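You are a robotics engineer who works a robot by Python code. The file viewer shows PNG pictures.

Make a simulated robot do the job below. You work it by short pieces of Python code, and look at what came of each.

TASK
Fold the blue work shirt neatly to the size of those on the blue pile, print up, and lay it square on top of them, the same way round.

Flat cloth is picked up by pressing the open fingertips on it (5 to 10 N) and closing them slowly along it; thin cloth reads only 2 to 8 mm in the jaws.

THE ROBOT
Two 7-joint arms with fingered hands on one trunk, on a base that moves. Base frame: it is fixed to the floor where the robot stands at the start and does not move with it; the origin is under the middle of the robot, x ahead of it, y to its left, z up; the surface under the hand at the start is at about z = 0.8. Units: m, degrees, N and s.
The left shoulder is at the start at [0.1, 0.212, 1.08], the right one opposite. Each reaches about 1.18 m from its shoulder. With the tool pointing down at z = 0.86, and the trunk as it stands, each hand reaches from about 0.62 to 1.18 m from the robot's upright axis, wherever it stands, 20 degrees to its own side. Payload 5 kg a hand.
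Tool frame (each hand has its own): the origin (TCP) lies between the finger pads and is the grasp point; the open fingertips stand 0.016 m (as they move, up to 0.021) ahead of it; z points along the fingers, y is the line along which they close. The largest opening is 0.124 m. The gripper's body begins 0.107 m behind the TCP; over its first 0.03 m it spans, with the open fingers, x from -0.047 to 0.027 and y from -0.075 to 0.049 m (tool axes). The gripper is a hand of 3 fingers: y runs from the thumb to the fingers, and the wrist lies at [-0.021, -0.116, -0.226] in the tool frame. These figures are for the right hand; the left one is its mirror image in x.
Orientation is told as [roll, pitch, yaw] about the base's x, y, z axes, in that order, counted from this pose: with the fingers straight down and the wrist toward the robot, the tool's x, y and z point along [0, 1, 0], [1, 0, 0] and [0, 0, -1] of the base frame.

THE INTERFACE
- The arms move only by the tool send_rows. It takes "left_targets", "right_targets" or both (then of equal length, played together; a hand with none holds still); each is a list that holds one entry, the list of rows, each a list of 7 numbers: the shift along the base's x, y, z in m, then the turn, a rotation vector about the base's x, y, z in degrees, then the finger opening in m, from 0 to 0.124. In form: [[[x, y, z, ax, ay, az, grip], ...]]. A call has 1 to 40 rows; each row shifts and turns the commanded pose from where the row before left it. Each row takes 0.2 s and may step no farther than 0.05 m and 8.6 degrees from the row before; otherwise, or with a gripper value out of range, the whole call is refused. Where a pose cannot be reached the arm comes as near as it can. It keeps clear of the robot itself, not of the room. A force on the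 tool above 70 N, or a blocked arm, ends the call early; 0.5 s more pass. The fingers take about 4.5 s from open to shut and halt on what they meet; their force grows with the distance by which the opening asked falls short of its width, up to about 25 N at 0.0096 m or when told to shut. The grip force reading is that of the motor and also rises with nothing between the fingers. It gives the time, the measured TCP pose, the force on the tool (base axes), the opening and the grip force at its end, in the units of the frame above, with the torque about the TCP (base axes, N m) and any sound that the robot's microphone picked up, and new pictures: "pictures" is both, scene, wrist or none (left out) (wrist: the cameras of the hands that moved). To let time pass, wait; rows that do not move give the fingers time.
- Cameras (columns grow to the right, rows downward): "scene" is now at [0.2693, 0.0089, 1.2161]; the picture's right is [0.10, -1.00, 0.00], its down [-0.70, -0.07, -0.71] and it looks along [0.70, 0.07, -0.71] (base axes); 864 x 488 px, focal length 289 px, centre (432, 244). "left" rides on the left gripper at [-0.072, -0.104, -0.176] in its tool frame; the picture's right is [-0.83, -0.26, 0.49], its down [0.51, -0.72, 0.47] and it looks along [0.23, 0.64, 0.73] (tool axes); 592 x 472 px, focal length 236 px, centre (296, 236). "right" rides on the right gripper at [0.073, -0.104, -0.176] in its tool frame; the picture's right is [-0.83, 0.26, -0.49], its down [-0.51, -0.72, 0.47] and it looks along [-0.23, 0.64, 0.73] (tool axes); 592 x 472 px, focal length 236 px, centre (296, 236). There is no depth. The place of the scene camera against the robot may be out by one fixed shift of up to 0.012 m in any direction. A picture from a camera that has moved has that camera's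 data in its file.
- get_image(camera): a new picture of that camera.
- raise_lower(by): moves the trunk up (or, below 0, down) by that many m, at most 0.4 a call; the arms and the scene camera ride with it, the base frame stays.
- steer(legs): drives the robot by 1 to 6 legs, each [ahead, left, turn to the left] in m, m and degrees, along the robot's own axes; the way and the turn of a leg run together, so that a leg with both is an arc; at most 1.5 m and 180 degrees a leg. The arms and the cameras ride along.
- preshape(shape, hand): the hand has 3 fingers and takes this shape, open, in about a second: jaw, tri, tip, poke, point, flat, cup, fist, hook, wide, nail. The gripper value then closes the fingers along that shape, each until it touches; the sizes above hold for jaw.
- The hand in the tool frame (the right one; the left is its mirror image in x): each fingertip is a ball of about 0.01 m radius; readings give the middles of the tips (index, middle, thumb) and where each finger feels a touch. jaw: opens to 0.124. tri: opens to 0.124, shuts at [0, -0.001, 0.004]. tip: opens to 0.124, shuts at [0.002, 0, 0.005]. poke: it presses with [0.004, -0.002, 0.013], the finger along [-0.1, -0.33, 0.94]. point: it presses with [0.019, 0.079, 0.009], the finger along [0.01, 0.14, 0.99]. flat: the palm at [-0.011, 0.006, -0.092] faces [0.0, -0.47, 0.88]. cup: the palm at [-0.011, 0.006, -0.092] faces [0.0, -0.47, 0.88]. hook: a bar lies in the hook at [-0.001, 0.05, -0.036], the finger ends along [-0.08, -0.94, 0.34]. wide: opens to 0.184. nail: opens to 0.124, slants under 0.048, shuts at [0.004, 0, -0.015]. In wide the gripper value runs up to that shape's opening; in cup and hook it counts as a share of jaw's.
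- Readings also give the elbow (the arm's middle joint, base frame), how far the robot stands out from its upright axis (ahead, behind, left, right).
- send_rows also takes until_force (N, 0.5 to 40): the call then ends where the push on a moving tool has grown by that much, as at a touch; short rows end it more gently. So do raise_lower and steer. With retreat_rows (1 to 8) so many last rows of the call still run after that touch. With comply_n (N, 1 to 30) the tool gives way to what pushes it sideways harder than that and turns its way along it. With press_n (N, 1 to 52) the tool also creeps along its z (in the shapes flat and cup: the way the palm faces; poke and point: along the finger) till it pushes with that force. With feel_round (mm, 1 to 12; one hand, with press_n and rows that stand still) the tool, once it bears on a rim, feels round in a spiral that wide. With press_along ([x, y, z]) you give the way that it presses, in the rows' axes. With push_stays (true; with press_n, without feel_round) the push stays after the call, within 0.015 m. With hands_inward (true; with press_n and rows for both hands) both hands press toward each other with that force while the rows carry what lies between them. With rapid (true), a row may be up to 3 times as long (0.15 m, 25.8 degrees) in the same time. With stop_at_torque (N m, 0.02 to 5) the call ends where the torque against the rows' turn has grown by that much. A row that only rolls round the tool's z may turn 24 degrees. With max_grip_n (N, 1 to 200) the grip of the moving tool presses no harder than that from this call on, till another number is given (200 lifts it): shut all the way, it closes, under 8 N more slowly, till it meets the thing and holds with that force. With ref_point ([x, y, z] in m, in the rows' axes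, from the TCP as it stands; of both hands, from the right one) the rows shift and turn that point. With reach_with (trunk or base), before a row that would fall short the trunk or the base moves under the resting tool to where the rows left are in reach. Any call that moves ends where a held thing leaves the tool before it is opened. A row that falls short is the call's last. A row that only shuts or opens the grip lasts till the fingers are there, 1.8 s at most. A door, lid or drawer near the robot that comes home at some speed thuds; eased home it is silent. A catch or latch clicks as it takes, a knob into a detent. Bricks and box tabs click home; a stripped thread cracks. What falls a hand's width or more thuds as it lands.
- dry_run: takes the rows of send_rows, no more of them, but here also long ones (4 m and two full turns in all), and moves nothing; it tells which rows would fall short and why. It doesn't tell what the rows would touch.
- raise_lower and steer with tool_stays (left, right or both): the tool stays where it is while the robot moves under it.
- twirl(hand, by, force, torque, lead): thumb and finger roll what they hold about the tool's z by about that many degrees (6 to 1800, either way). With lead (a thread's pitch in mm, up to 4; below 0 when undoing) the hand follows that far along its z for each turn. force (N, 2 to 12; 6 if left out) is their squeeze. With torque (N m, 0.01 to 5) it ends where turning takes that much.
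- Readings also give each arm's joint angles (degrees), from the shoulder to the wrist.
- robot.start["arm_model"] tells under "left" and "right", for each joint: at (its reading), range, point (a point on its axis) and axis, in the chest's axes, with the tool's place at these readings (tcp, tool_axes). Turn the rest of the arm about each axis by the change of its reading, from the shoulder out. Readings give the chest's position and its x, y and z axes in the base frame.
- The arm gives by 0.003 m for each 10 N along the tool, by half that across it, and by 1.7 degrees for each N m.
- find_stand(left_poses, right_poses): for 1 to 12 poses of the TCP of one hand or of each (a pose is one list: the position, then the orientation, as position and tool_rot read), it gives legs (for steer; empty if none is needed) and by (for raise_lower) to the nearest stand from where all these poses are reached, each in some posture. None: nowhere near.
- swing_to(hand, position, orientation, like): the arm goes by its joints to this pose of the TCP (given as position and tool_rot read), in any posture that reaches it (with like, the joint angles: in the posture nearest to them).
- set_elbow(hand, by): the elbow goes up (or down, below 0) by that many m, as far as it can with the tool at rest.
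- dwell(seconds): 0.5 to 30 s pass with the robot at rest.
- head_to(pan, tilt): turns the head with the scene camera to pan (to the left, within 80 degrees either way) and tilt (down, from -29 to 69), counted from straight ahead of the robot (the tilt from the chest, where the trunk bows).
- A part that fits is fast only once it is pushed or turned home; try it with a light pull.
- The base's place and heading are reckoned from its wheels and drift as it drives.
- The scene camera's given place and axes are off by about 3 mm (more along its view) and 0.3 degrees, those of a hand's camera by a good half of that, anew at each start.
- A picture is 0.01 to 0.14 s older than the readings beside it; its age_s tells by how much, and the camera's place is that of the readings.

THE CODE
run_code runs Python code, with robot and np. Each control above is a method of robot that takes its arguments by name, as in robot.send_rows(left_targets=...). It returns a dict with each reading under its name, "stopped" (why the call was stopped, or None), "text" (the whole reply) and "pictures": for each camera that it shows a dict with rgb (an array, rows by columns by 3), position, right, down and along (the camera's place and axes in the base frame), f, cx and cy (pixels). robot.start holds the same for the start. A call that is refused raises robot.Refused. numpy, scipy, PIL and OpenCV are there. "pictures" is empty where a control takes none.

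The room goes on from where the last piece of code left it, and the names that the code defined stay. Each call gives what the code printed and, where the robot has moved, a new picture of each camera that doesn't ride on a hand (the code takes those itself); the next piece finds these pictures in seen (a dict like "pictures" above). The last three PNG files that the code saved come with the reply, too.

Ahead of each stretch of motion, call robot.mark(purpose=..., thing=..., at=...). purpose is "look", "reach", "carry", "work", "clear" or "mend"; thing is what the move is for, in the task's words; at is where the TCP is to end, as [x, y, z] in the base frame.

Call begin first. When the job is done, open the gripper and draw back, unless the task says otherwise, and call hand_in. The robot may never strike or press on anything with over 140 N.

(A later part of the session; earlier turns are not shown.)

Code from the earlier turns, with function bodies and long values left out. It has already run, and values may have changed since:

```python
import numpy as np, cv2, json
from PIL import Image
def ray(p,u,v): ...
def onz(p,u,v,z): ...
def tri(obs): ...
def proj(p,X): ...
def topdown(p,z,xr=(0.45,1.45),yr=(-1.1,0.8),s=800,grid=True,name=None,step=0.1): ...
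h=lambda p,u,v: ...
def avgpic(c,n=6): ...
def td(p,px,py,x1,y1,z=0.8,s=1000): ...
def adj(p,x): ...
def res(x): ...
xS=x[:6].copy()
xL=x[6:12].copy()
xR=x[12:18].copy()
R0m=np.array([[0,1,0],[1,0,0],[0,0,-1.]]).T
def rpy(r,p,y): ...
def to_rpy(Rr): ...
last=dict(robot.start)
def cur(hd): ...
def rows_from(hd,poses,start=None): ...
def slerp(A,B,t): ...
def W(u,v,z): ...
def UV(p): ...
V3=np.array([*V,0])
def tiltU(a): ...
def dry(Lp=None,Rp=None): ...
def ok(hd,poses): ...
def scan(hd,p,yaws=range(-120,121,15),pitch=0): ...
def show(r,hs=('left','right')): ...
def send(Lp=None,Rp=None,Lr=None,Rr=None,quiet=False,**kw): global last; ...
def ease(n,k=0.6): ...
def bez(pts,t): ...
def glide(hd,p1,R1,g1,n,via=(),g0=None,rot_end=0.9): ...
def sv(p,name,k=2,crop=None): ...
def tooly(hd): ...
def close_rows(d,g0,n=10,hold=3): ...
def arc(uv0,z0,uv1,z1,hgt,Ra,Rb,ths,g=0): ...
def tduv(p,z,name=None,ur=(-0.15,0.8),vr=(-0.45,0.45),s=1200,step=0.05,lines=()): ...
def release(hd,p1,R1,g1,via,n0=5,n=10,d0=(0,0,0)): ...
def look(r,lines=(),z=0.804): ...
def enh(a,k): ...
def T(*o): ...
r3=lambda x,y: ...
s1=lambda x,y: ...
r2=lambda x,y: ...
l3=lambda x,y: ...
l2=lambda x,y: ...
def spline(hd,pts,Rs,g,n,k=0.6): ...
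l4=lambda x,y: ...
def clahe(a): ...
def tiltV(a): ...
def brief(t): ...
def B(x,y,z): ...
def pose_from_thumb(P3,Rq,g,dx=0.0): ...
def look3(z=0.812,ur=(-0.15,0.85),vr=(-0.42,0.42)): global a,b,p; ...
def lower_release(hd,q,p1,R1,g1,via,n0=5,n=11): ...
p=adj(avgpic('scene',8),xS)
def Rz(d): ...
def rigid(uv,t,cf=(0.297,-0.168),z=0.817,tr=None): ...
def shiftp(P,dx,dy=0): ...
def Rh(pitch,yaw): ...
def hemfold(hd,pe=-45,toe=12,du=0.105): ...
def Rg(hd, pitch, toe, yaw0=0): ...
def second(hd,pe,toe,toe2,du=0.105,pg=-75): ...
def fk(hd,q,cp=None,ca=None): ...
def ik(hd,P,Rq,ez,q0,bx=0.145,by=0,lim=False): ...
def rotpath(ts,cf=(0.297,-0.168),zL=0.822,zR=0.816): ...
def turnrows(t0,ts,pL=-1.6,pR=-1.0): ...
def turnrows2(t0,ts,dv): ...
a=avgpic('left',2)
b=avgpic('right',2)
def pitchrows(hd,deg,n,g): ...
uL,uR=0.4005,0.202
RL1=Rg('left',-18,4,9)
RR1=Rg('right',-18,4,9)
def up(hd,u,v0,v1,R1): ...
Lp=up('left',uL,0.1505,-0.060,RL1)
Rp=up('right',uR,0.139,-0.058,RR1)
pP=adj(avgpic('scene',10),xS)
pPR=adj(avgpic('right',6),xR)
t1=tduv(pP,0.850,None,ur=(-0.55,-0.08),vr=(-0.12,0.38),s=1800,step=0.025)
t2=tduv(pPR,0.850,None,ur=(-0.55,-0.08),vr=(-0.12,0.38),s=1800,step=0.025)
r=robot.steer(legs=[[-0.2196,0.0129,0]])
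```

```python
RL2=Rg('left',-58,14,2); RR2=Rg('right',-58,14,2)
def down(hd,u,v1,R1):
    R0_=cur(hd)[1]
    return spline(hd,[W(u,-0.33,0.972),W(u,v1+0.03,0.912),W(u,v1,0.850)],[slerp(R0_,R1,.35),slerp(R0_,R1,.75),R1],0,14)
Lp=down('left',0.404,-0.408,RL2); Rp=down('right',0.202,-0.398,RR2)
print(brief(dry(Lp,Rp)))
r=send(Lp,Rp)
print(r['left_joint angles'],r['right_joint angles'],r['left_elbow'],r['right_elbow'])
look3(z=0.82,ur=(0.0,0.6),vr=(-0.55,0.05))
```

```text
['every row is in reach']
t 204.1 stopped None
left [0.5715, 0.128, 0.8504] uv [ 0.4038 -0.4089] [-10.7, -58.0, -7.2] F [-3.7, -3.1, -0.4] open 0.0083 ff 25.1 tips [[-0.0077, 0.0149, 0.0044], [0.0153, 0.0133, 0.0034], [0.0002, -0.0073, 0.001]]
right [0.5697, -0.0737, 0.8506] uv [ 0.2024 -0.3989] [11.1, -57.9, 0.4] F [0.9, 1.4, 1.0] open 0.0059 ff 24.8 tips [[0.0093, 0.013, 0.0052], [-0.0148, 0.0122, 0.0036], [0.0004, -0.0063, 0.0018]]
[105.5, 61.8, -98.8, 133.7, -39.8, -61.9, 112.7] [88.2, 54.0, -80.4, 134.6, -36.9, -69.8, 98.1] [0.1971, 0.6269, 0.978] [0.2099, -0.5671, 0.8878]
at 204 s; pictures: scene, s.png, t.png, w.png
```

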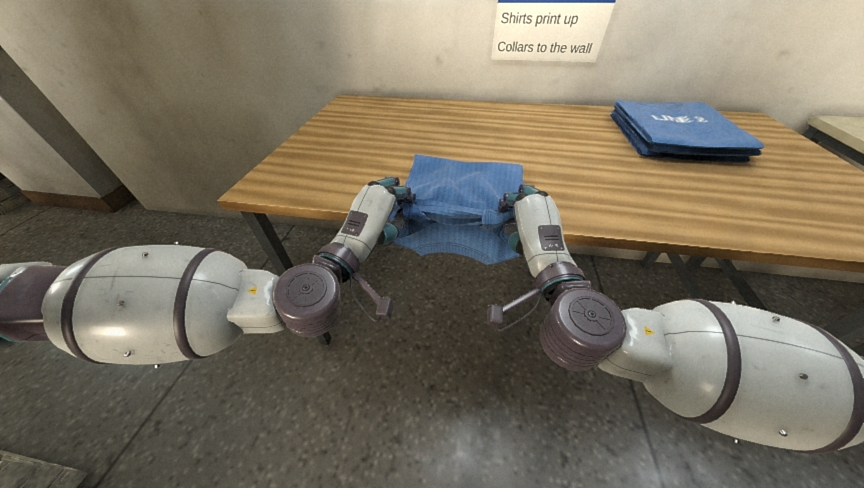

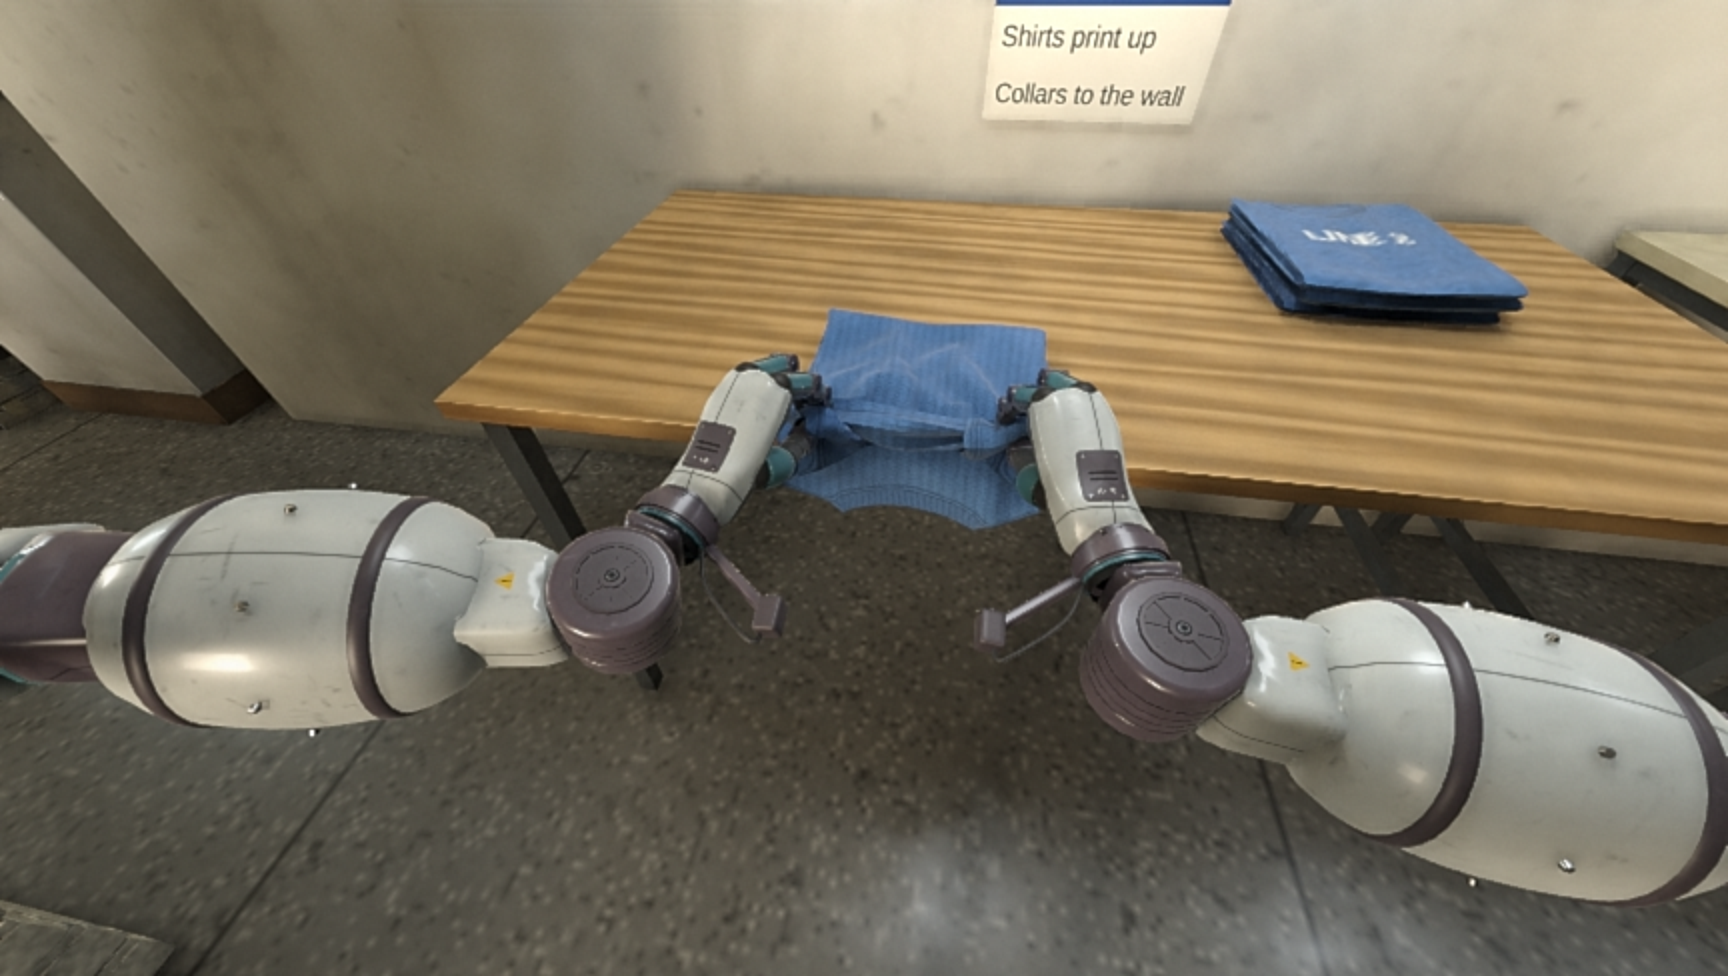

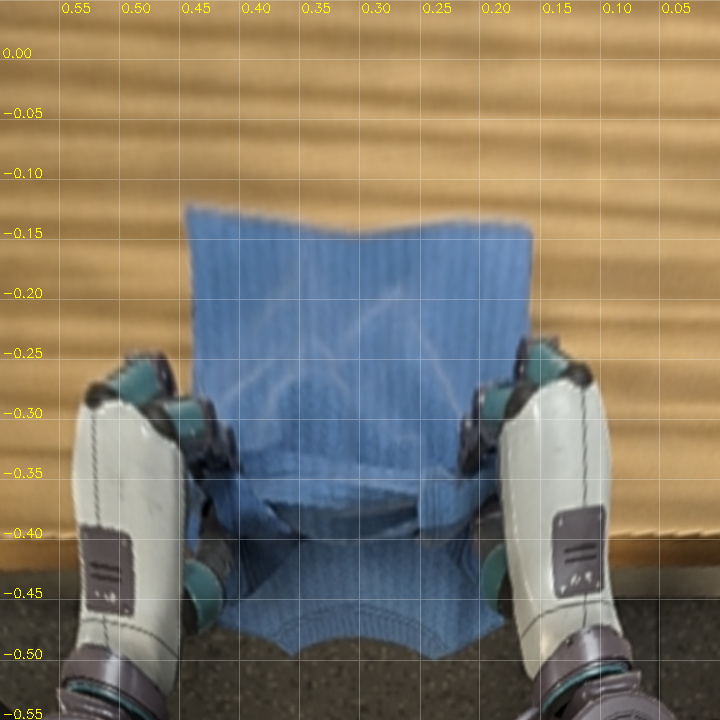

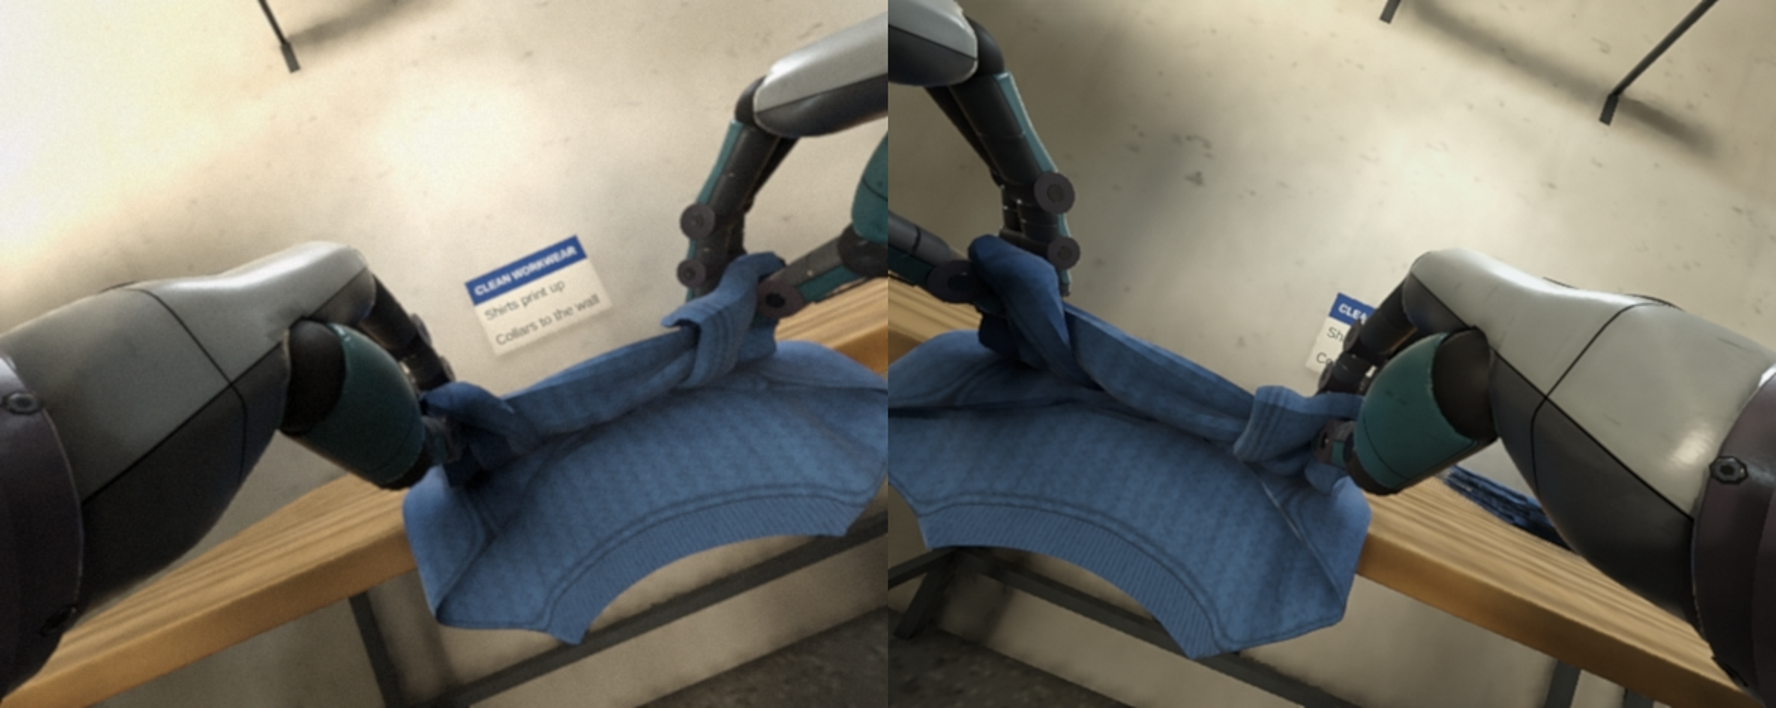

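```python
a2=adj(a,xL); b2=adj(b,xR)
def wl(x,y): return (a2,x/1.5,y/1.5)
def wr(x,y): return (b2,(x-888)/1.5,y/1.5)
def sc(x,y): return (p,x/2,y/2)
print('left collar tip',T(wl(578,644),wr(930,547),sc(841,513)))
print('right collar tip',T(wl(845,537),wr(1191,659),sc(975,530)))
print('left shoulder',T(wl(440,622),sc(780,485)))
print('right shoulder',T(wr(1343,619),sc(1040,515)))
print('neck centre',T(wl(700,557),wr(1080,562),sc(905,505)))
# table edge height/position from wrist cameras
for o in (wl(200,571),wl(380,512),wr(1380,541),wr(1550,607)):
    print(UV(onz(o[0],o[1],o[2],0.8)).round(3))
Image.fromarray(np.hstack([enh(a['rgb'][130:460,220:592],2.4),enh(b['rgb'][130:460,0:372],2.4)])).save('w.png')
Image.fromarray(enh(p['rgb'][140:280,360:560],7)).save('s.png')
```

```text
left collar tip (array([ 0.381, -0.396]), np.float64(0.707), [0.0006, 0.0013, 0.0015])
right collar tip (array([ 0.226, -0.407]), np.float64(0.714), [0.0011, 0.0003, 0.0008])
left shoulder (array([ 0.449, -0.403]), np.float64(0.75), [0.0005, 0.0005])
right shoulder (array([ 0.166, -0.425]), np.float64(0.769), [0.0007, 0.0007])
neck centre (array([ 0.303, -0.403]), np.float64(0.734), [0.0056, 0.001, 0.0058])
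[ 0.762 -0.195]
[ 0.496 -0.299]
[ 0.15  -0.389]
[ 0.026 -0.377]
at 204 s; pictures: w.png, s.png
```

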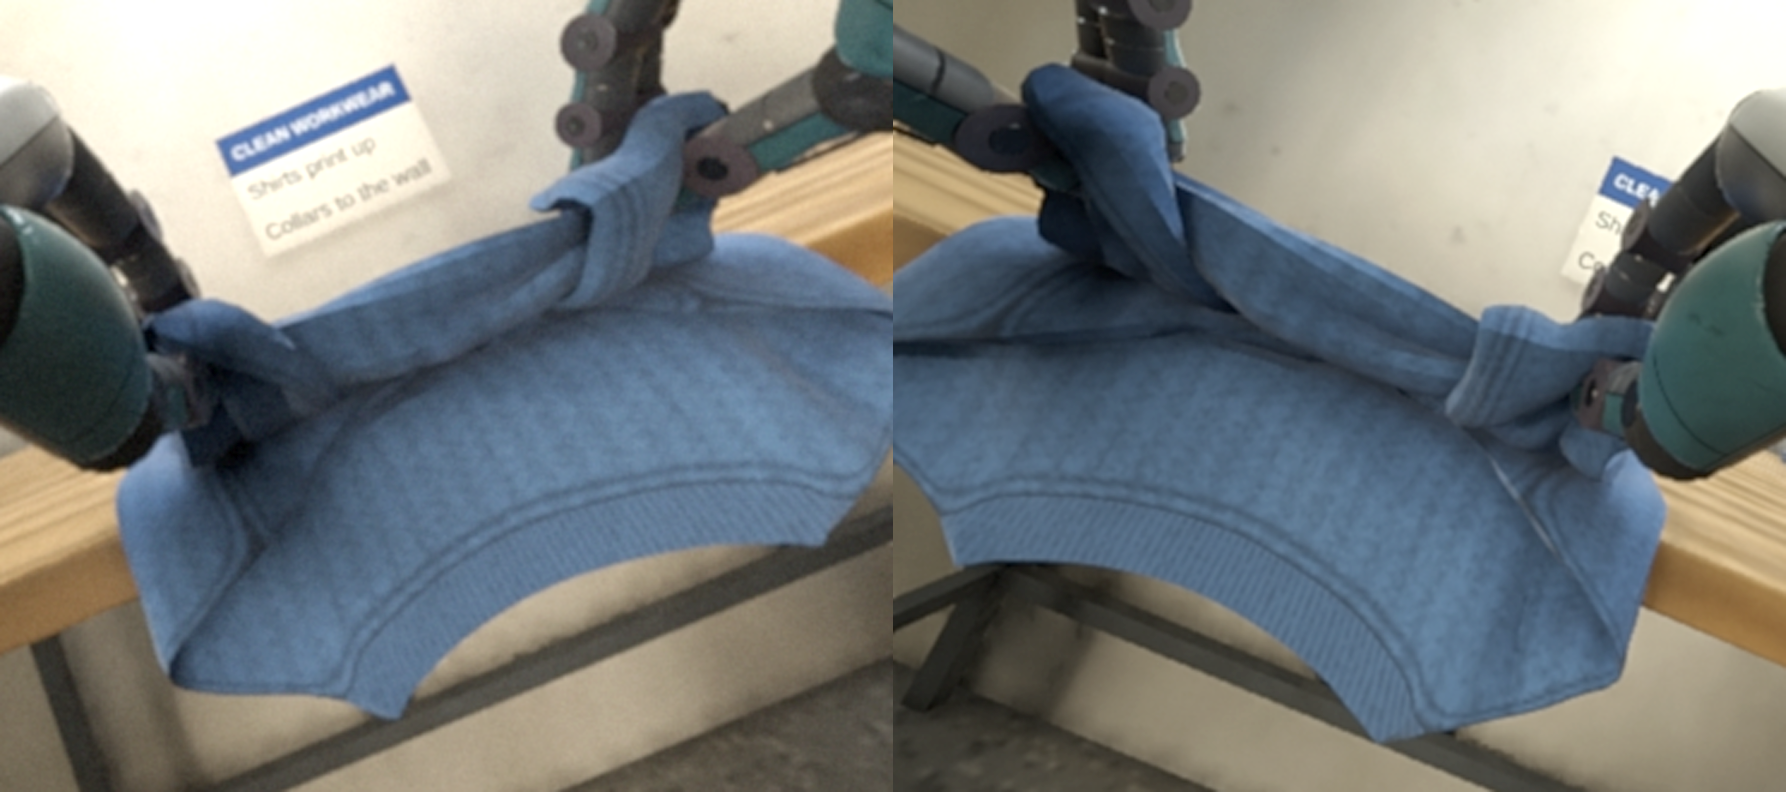

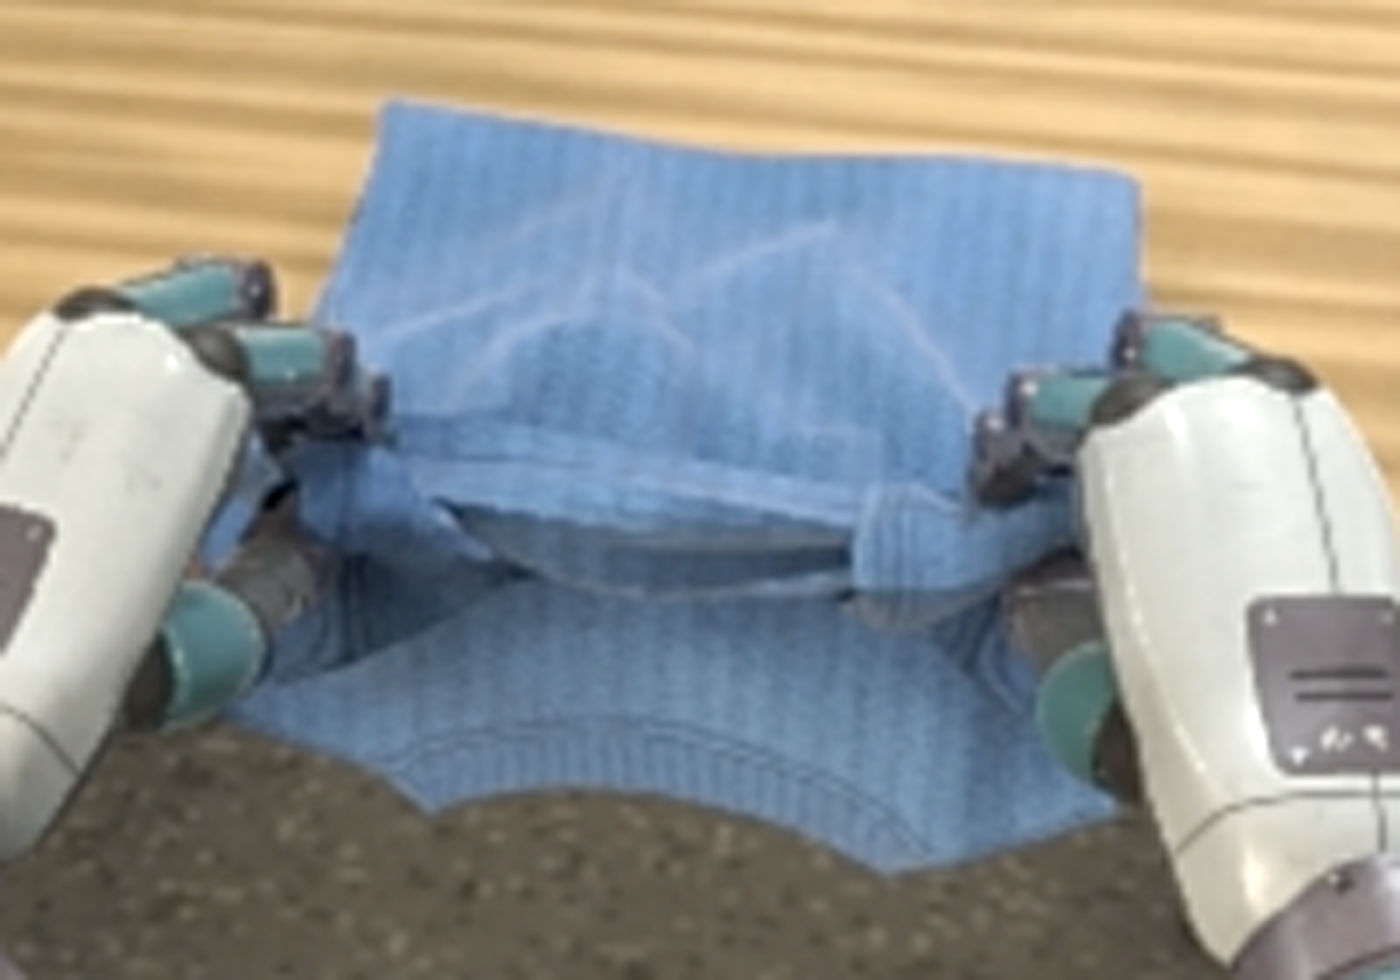

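```python
RL3=Rg('left',-68,17,0); RR3=Rg('right',-68,17,0)
Lp=glide('left',W(0.405,-0.435,0.826),RL3,0,5,via=[W(0.405,-0.428,0.845)],rot_end=1.0)
Rp=glide('right',W(0.202,-0.423,0.826),RR3,0,5,via=[W(0.202,-0.417,0.845)],rot_end=1.0)
print(brief(dry(Lp,Rp)))
robot.mark(purpose="work",thing="blue work shirt (fold the hem up to the shoulders)",at=[float(x) for x in Rp[-1][0]])
r=send(Lp,Rp)
print(r['left_joint angles'],r['right_joint angles'],r['left_elbow'],r['right_elbow'])
def look4():
    global p,a,b,a2,b2
    p=adj(avgpic('scene',6),xS); a=avgpic('left',3); b=avgpic('right',3); a2=adj(a,xL); b2=adj(b,xR)
    Image.fromarray(enh(p['rgb'][130:300,340:580],6)).save('s.png')
    tduv(p,0.82,'t.png',ur=(0.0,0.6),vr=(-0.55,-0.05),s=1600,step=0.025)
    Image.fromarray(np.hstack([enh(a['rgb'],1.5),enh(b['rgb'],1.5)])).save('w.png')
look4()
```

```text
['every row is in reach']
t 205.7 stopped None
left [0.5453, 0.1302, 0.8264] uv [ 0.4045 -0.4351] [-17.0, -68.0, -3.2] F [-3.7, -3.9, -0.4] open 0.0083 ff 25.1 tips [[-0.0077, 0.0149, 0.0044], [0.0153, 0.0133, 0.0034], [0.0002, -0.0073, 0.001]]
right [0.5451, -0.0727, 0.8256] uv [ 0.2019 -0.4235] [16.4, -68.2, -2.7] F [1.2, 1.6, 1.0] open 0.0059 ff 24.4 tips [[0.0093, 0.013, 0.0052], [-0.0148, 0.0122, 0.0036], [0.0005, -0.007, 0.0005]]
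[98.1, 61.6, -100.9, 130.9, -61.4, -66.3, 123.4] [81.8, 54.1, -83.6, 131.6, -58.6, -69.8, 108.2] [0.1819, 0.6271, 0.9449] [0.1851, -0.5681, 0.86]
at 208 s; pictures: scene, s.png, t.png, w.png
```

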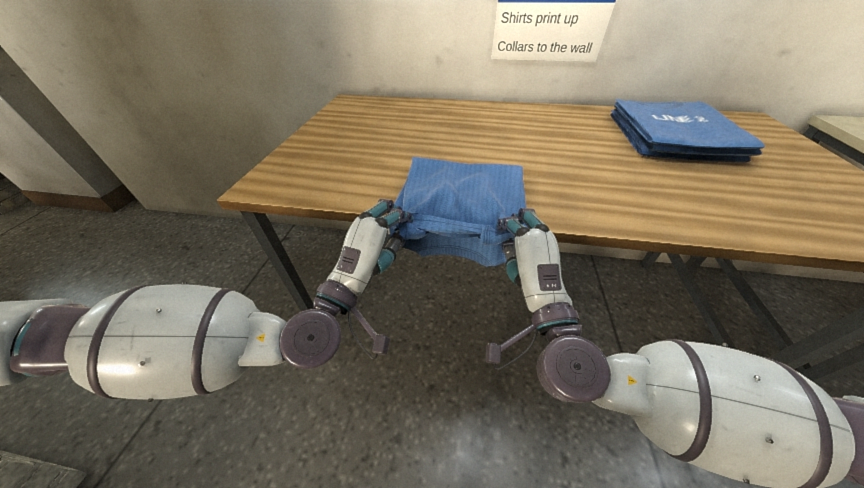

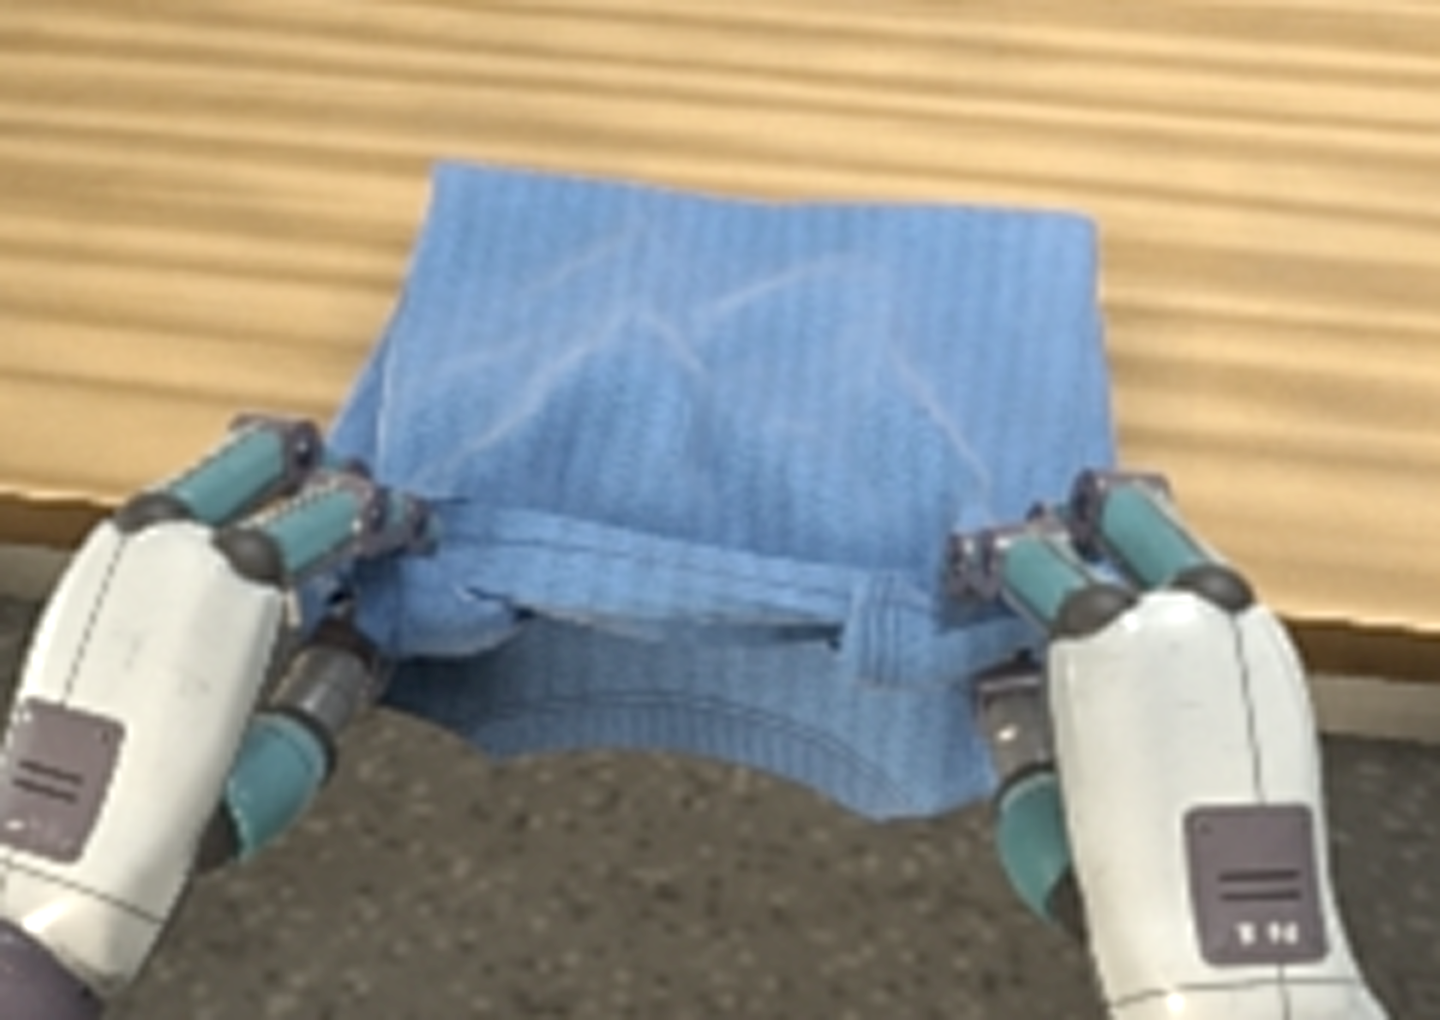

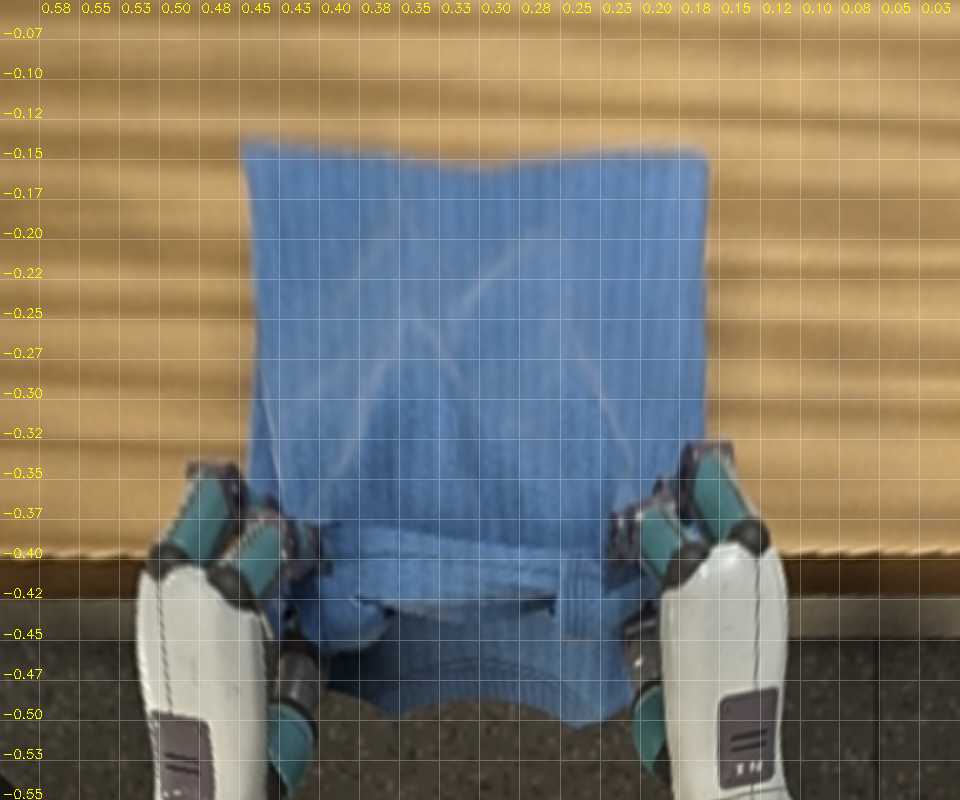

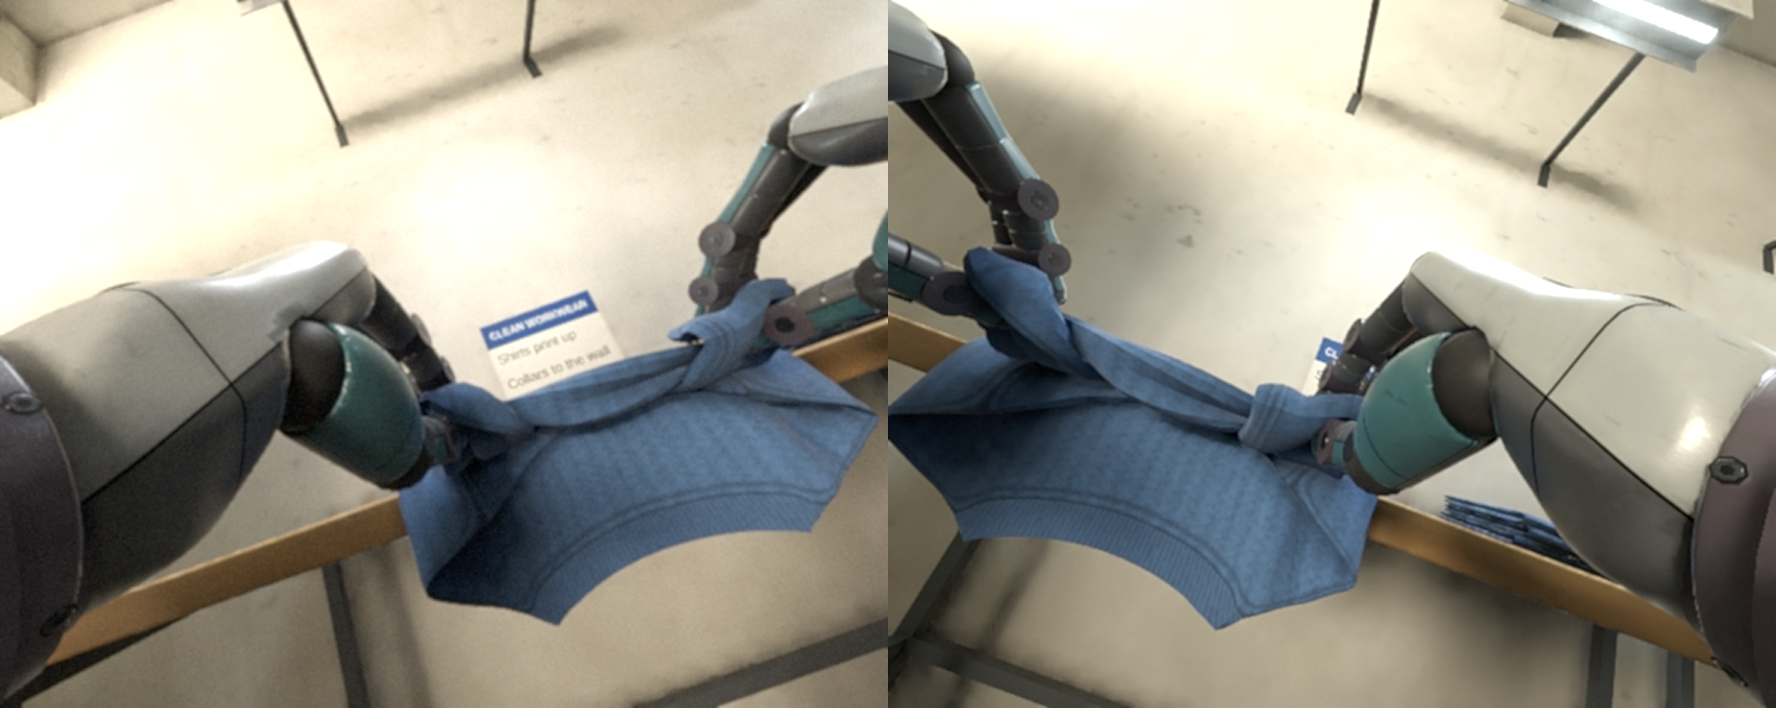

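```python
for px in ((300,212),(600,245)):
    pass
# table edge check from the scene camera
tt=tduv(p,0.800,None,ur=(0.5,0.7),vr=(-0.42,-0.34),s=2000,step=1.0).astype(float)
prof=tt[20:,60:].mean((1,2)); i=np.argmin(np.diff(prof)[:110]); print('table edge v',-0.34-(20+i+1)/2000)
def thumb_now(hd):
    P,Rq=cur(hd); return P+Rq.apply(R0m@np.array(last[hd+'_fingertips'][2]))
RLs=Rg('left',-93,18,0); RRs=Rg('right',-93,18,0)
def backdown(hd,u1,z1,R1,n=24,n0=4):
    T0=thumb_now(hd); R0_=cur(hd)[1]; u0,v0=UV(T0); z0=T0[2]; out=[]
    for i in range(1,n+1):
        g=min(0.124,0.008+0.0056*i)
        if i<=n0: Tt=W(u0,v0,z0-0.0015*i); Rq=R0_
        else:
            t=ease(n-n0,0.5)[i-n0-1]
            Tt=bez([W(u0,v0,z0-0.0015*n0),W(u0,v0-0.035,z0-0.02),W(u1,-0.495,0.73),W(u1,-0.45,z1)],t); Rq=slerp(R0_,R1,t)
        out.append((pose_from_thumb(Tt,Rq,g-0.004),Rq,g))
    return out
Lp=backdown('left',0.413,0.700,RLs); Rp=backdown('right',0.195,0.712,RRs)
print(brief(dry(Lp,Rp)))
for q in Lp[::3]: print(UV(q[0]).round(3),q[0][2].round(3),round(q[2],3))
```

```text
table edge v -0.375
['every row is in reach']
[ 0.406 -0.435] 0.833 0.014
[ 0.406 -0.432] 0.837 0.03
[ 0.406 -0.44 ] 0.839 0.047
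[ 0.407 -0.453] 0.833 0.064
[ 0.409 -0.466] 0.82 0.081
[ 0.411 -0.472] 0.803 0.098
[ 0.413 -0.471] 0.788 0.114
[ 0.414 -0.463] 0.777 0.124
at 211 s; pictures: scene
```

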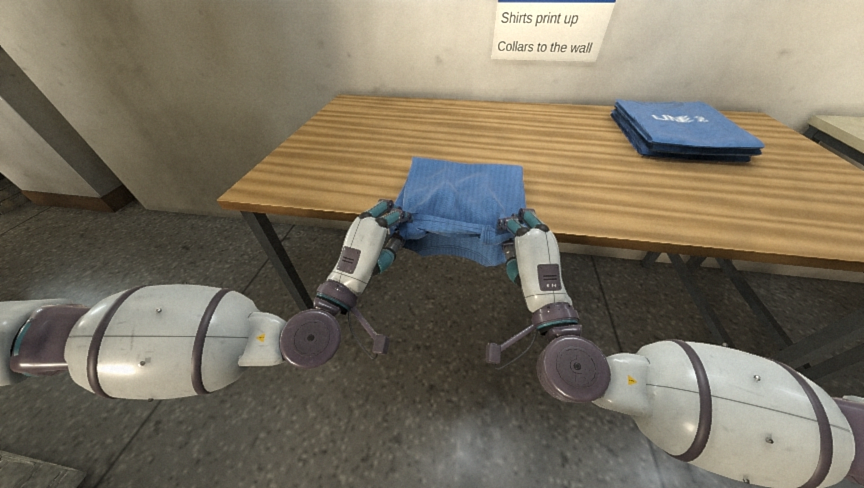

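```python
robot.mark(purpose="reach",thing="blue work shirt (all layers at the shoulders)",at=[float(x) for x in W(0.197,-0.41,0.81)])
r=send(Lp,Rp)
print(r['left_joint angles'],r['right_joint angles'],r['left_elbow'],r['right_elbow'])
for hd in('left','right'): t=thumb_now(hd); print(hd,UV(t).round(3),t[2].round(3))
look4()
```

```text
t 216.9 stopped None
left [0.5237, 0.1415, 0.7701] uv [ 0.4145 -0.4574] [161.3, -87.0, 177.1] F [-3.8, -4.5, -1.0] open 0.1162 ff 0.1 tips [[-0.0091, 0.0708, 0.0044], [0.0146, 0.0709, 0.0051], [-0.0003, -0.0723, 0.0022]]
right [0.5104, -0.0787, 0.7822] uv [ 0.1939 -0.4578] [-169.4, -87.1, -176.3] F [0.3, 1.3, 1.5] open 0.1165 ff 0.1 tips [[0.0089, 0.0711, 0.0039], [-0.0159, 0.072, 0.0053], [-0.0002, -0.0712, 0.0018]]
[89.6, 54.5, -105.6, 113.1, -96.0, -84.2, 136.0] [75.2, 50.3, -89.2, 116.9, -96.2, -80.1, 122.6] [0.197, 0.5919, 0.884] [0.1709, -0.546, 0.8151]
left [ 0.414 -0.452] 0.698
right [ 0.195 -0.452] 0.711
at 219 s; pictures: scene, s.png, t.png, w.png
```

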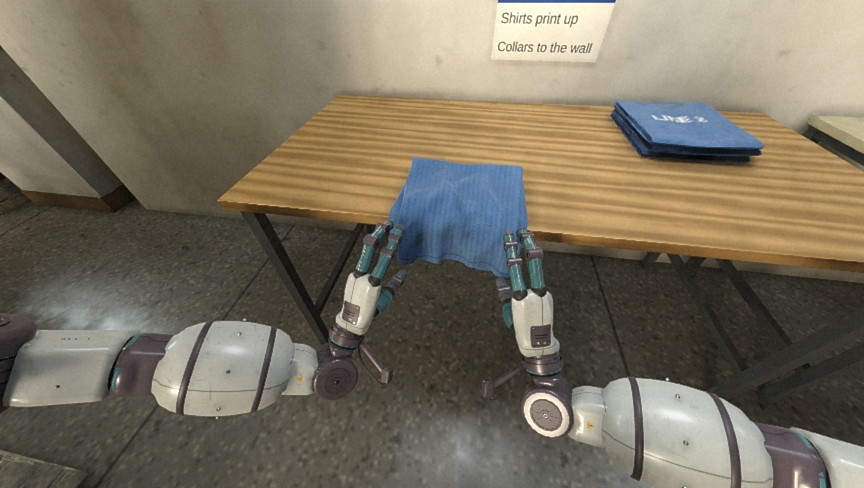

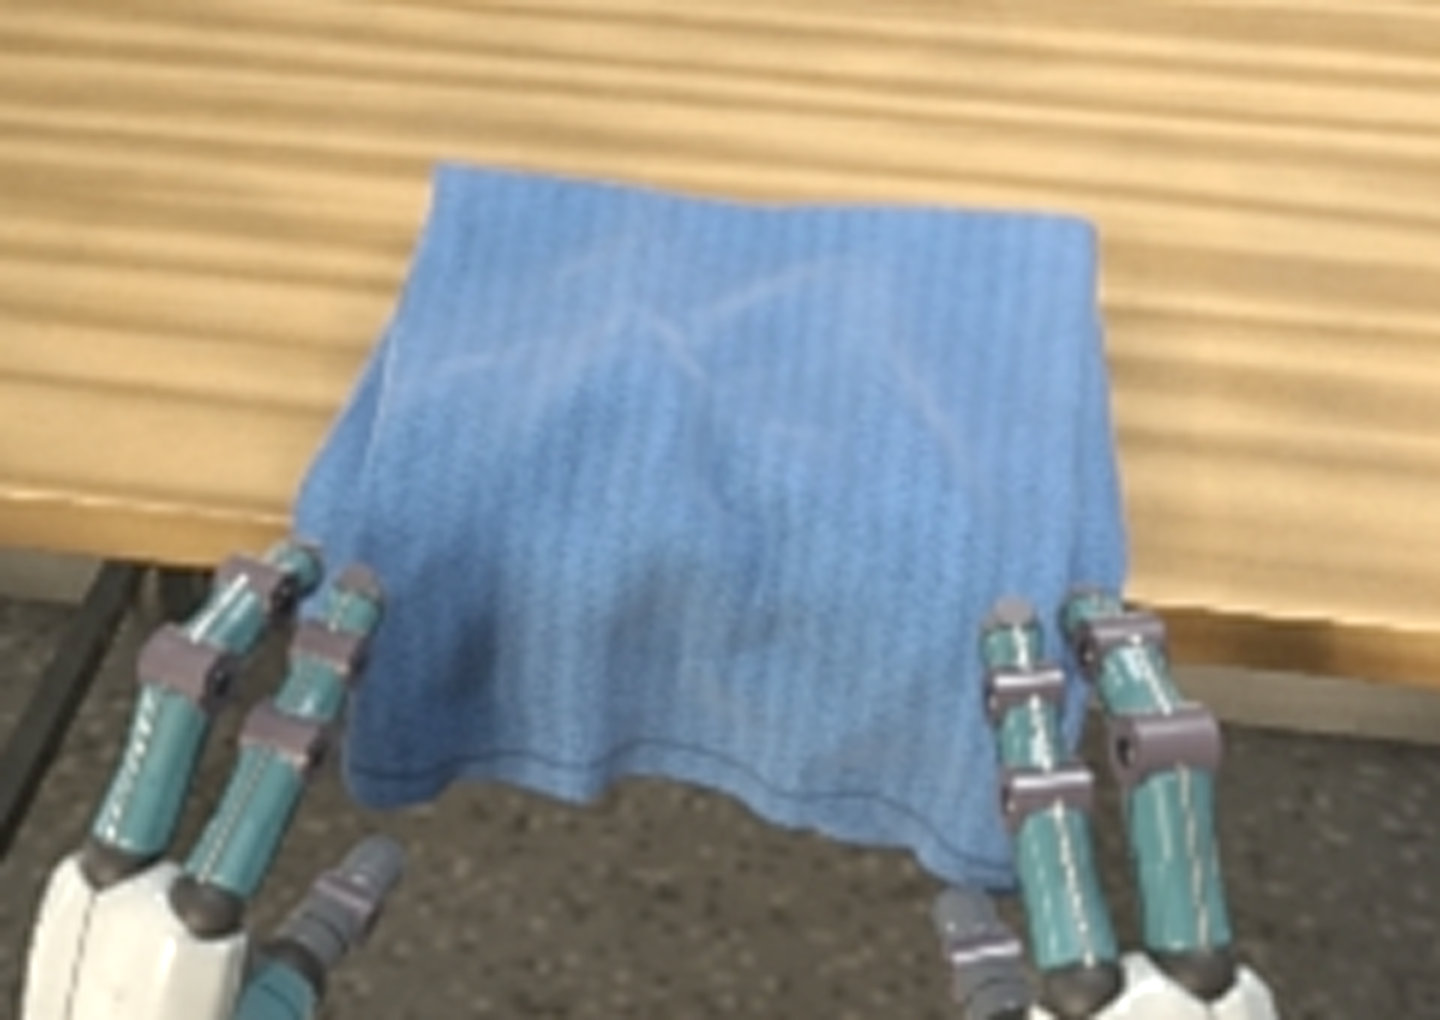

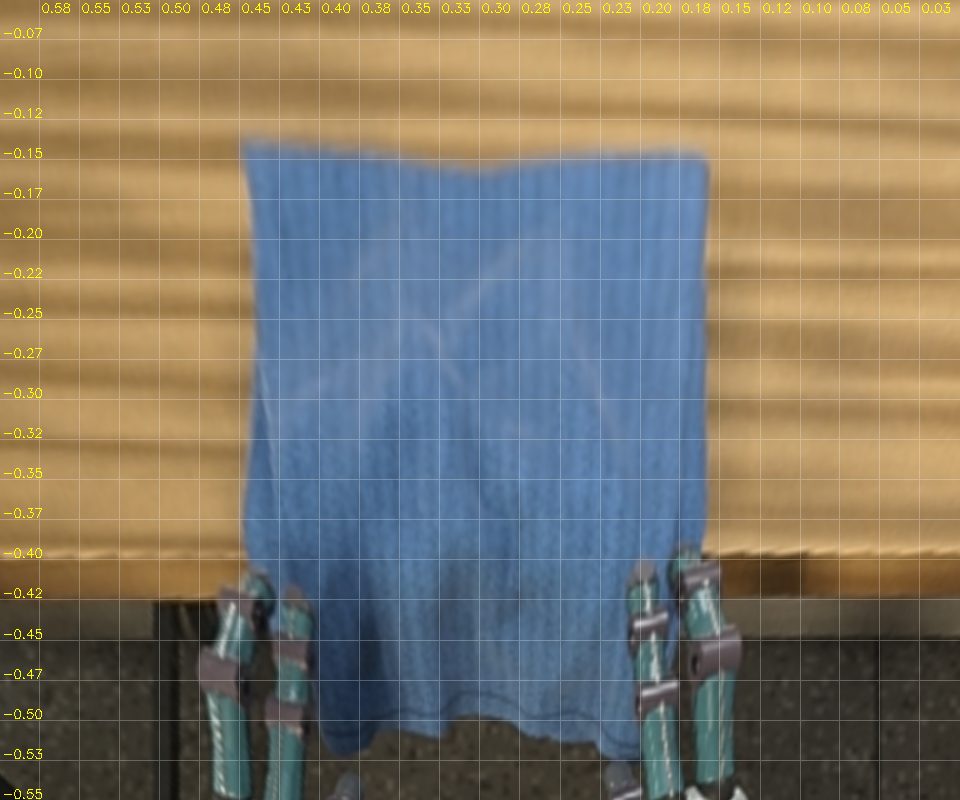

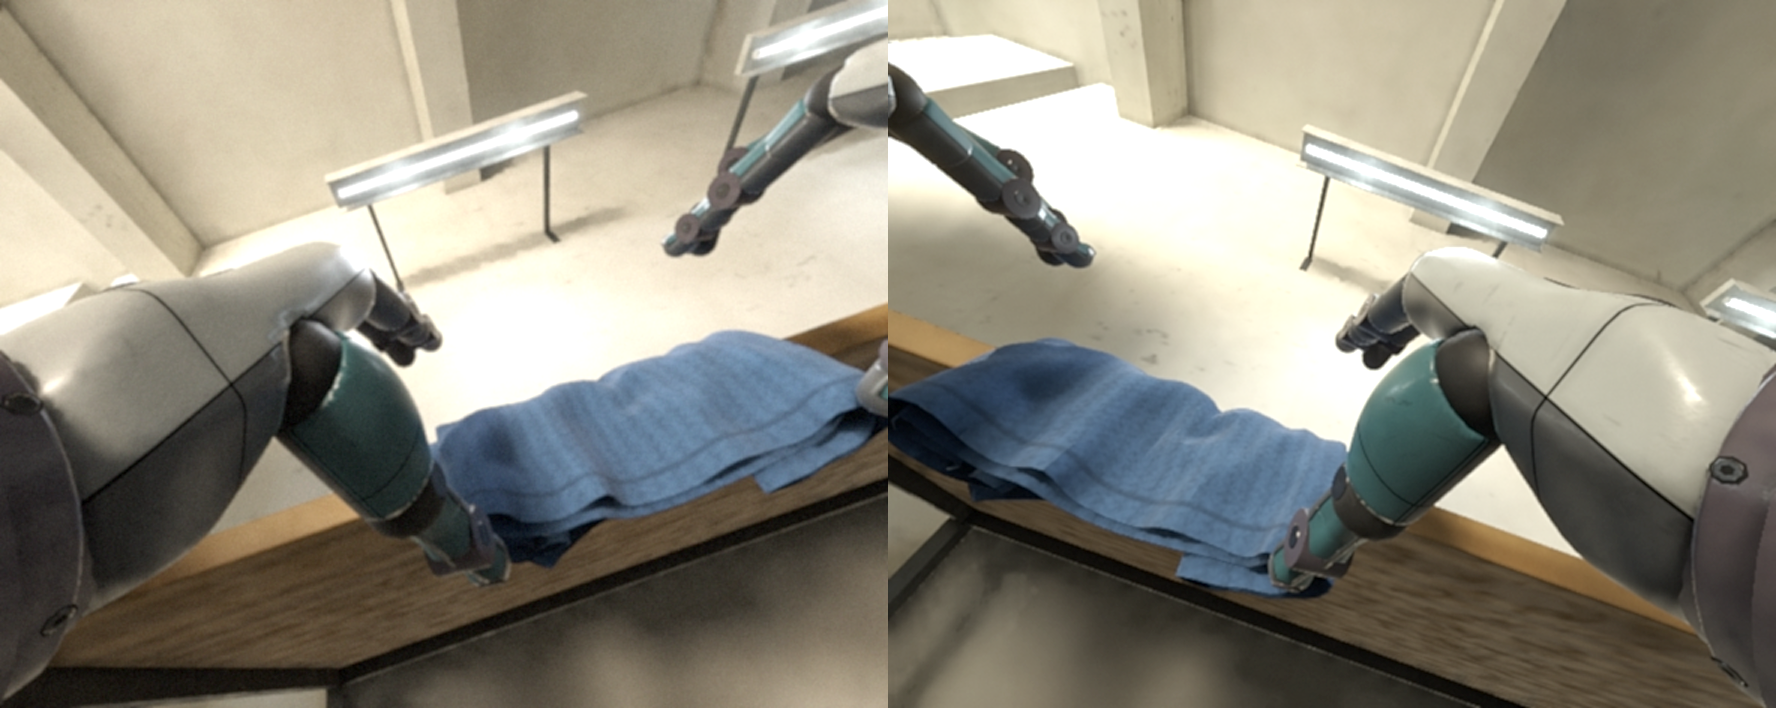

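```python
Image.fromarray(np.vstack([enh(a['rgb'][200:410,260:592],4.5),enh(b['rgb'][200:410,0:332],4.5)])).save('w.png')
def zv(o,v):
    P,d=ray(*o); k=(v-UV(P)[1])/(d@V3); X=P+k*d; return UV(X).round(3),X[2].round(3)
for nm,o in (('L tip in left',wl(553,567)),('L low in left',wl(515,562)),('L tip in right',wr(975,500)),('R flap tip in left',wl(765,492)),('R flap tip in right',wr(1177,577)),('R low in right',wr(1310,597)),('hem mid',wl(680,495)),('scene L low',(p,340+385/6,130+806/6)),('scene R low',(p,340+990/6,130+888/6))):
    print(nm,[zv(o,v) for v in(-0.38,-0.40,-0.42)])
print(T(wl(765,492),wr(1177,577))); print(T(wl(553,567),wr(975,500)))
```

```text
L tip in left [(array([ 0.379, -0.38 ]), np.float64(0.698)), (array([ 0.381, -0.4  ]), np.float64(0.695)), (array([ 0.383, -0.42 ]), np.float64(0.692))]
L low in left [(array([ 0.401, -0.38 ]), np.float64(0.708)), (array([ 0.401, -0.4  ]), np.float64(0.704)), (array([ 0.401, -0.42 ]), np.float64(0.7))]
L tip in right [(array([ 0.383, -0.38 ]), np.float64(0.701)), (array([ 0.37, -0.4 ]), np.float64(0.699)), (array([ 0.357, -0.42 ]), np.float64(0.696))]
R flap tip in left [(array([ 0.238, -0.38 ]), np.float64(0.698)), (array([ 0.251, -0.4  ]), np.float64(0.695)), (array([ 0.263, -0.42 ]), np.float64(0.692))]
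R flap tip in right [(array([ 0.253, -0.38 ]), np.float64(0.698)), (array([ 0.25, -0.4 ]), np.float64(0.696)), (array([ 0.247, -0.42 ]), np.float64(0.694))]
R low in right [(array([ 0.173, -0.38 ]), np.float64(0.711)), (array([ 0.176, -0.4  ]), np.float64(0.708)), (array([ 0.179, -0.42 ]), np.float64(0.705))]
hem mid [(array([ 0.284, -0.38 ]), np.float64(0.712)), (array([ 0.293, -0.4  ]), np.float64(0.708)), (array([ 0.302, -0.42 ]), np.float64(0.704))]
scene L low [(array([ 0.43, -0.38]), np.float64(0.651)), (array([ 0.424, -0.4  ]), np.float64(0.675)), (array([ 0.417, -0.42 ]), np.float64(0.699))]
scene R low [(array([ 0.176, -0.38 ]), np.float64(0.645)), (array([ 0.18, -0.4 ]), np.float64(0.669)), (array([ 0.184, -0.42 ]), np.float64(0.693))]
(array([ 0.25 , -0.399]), np.float64(0.696), [0.0006, 0.0006])
(array([ 0.38 , -0.385]), np.float64(0.699), [0.0014, 0.0014])
at 219 s; pictures: w.png
```

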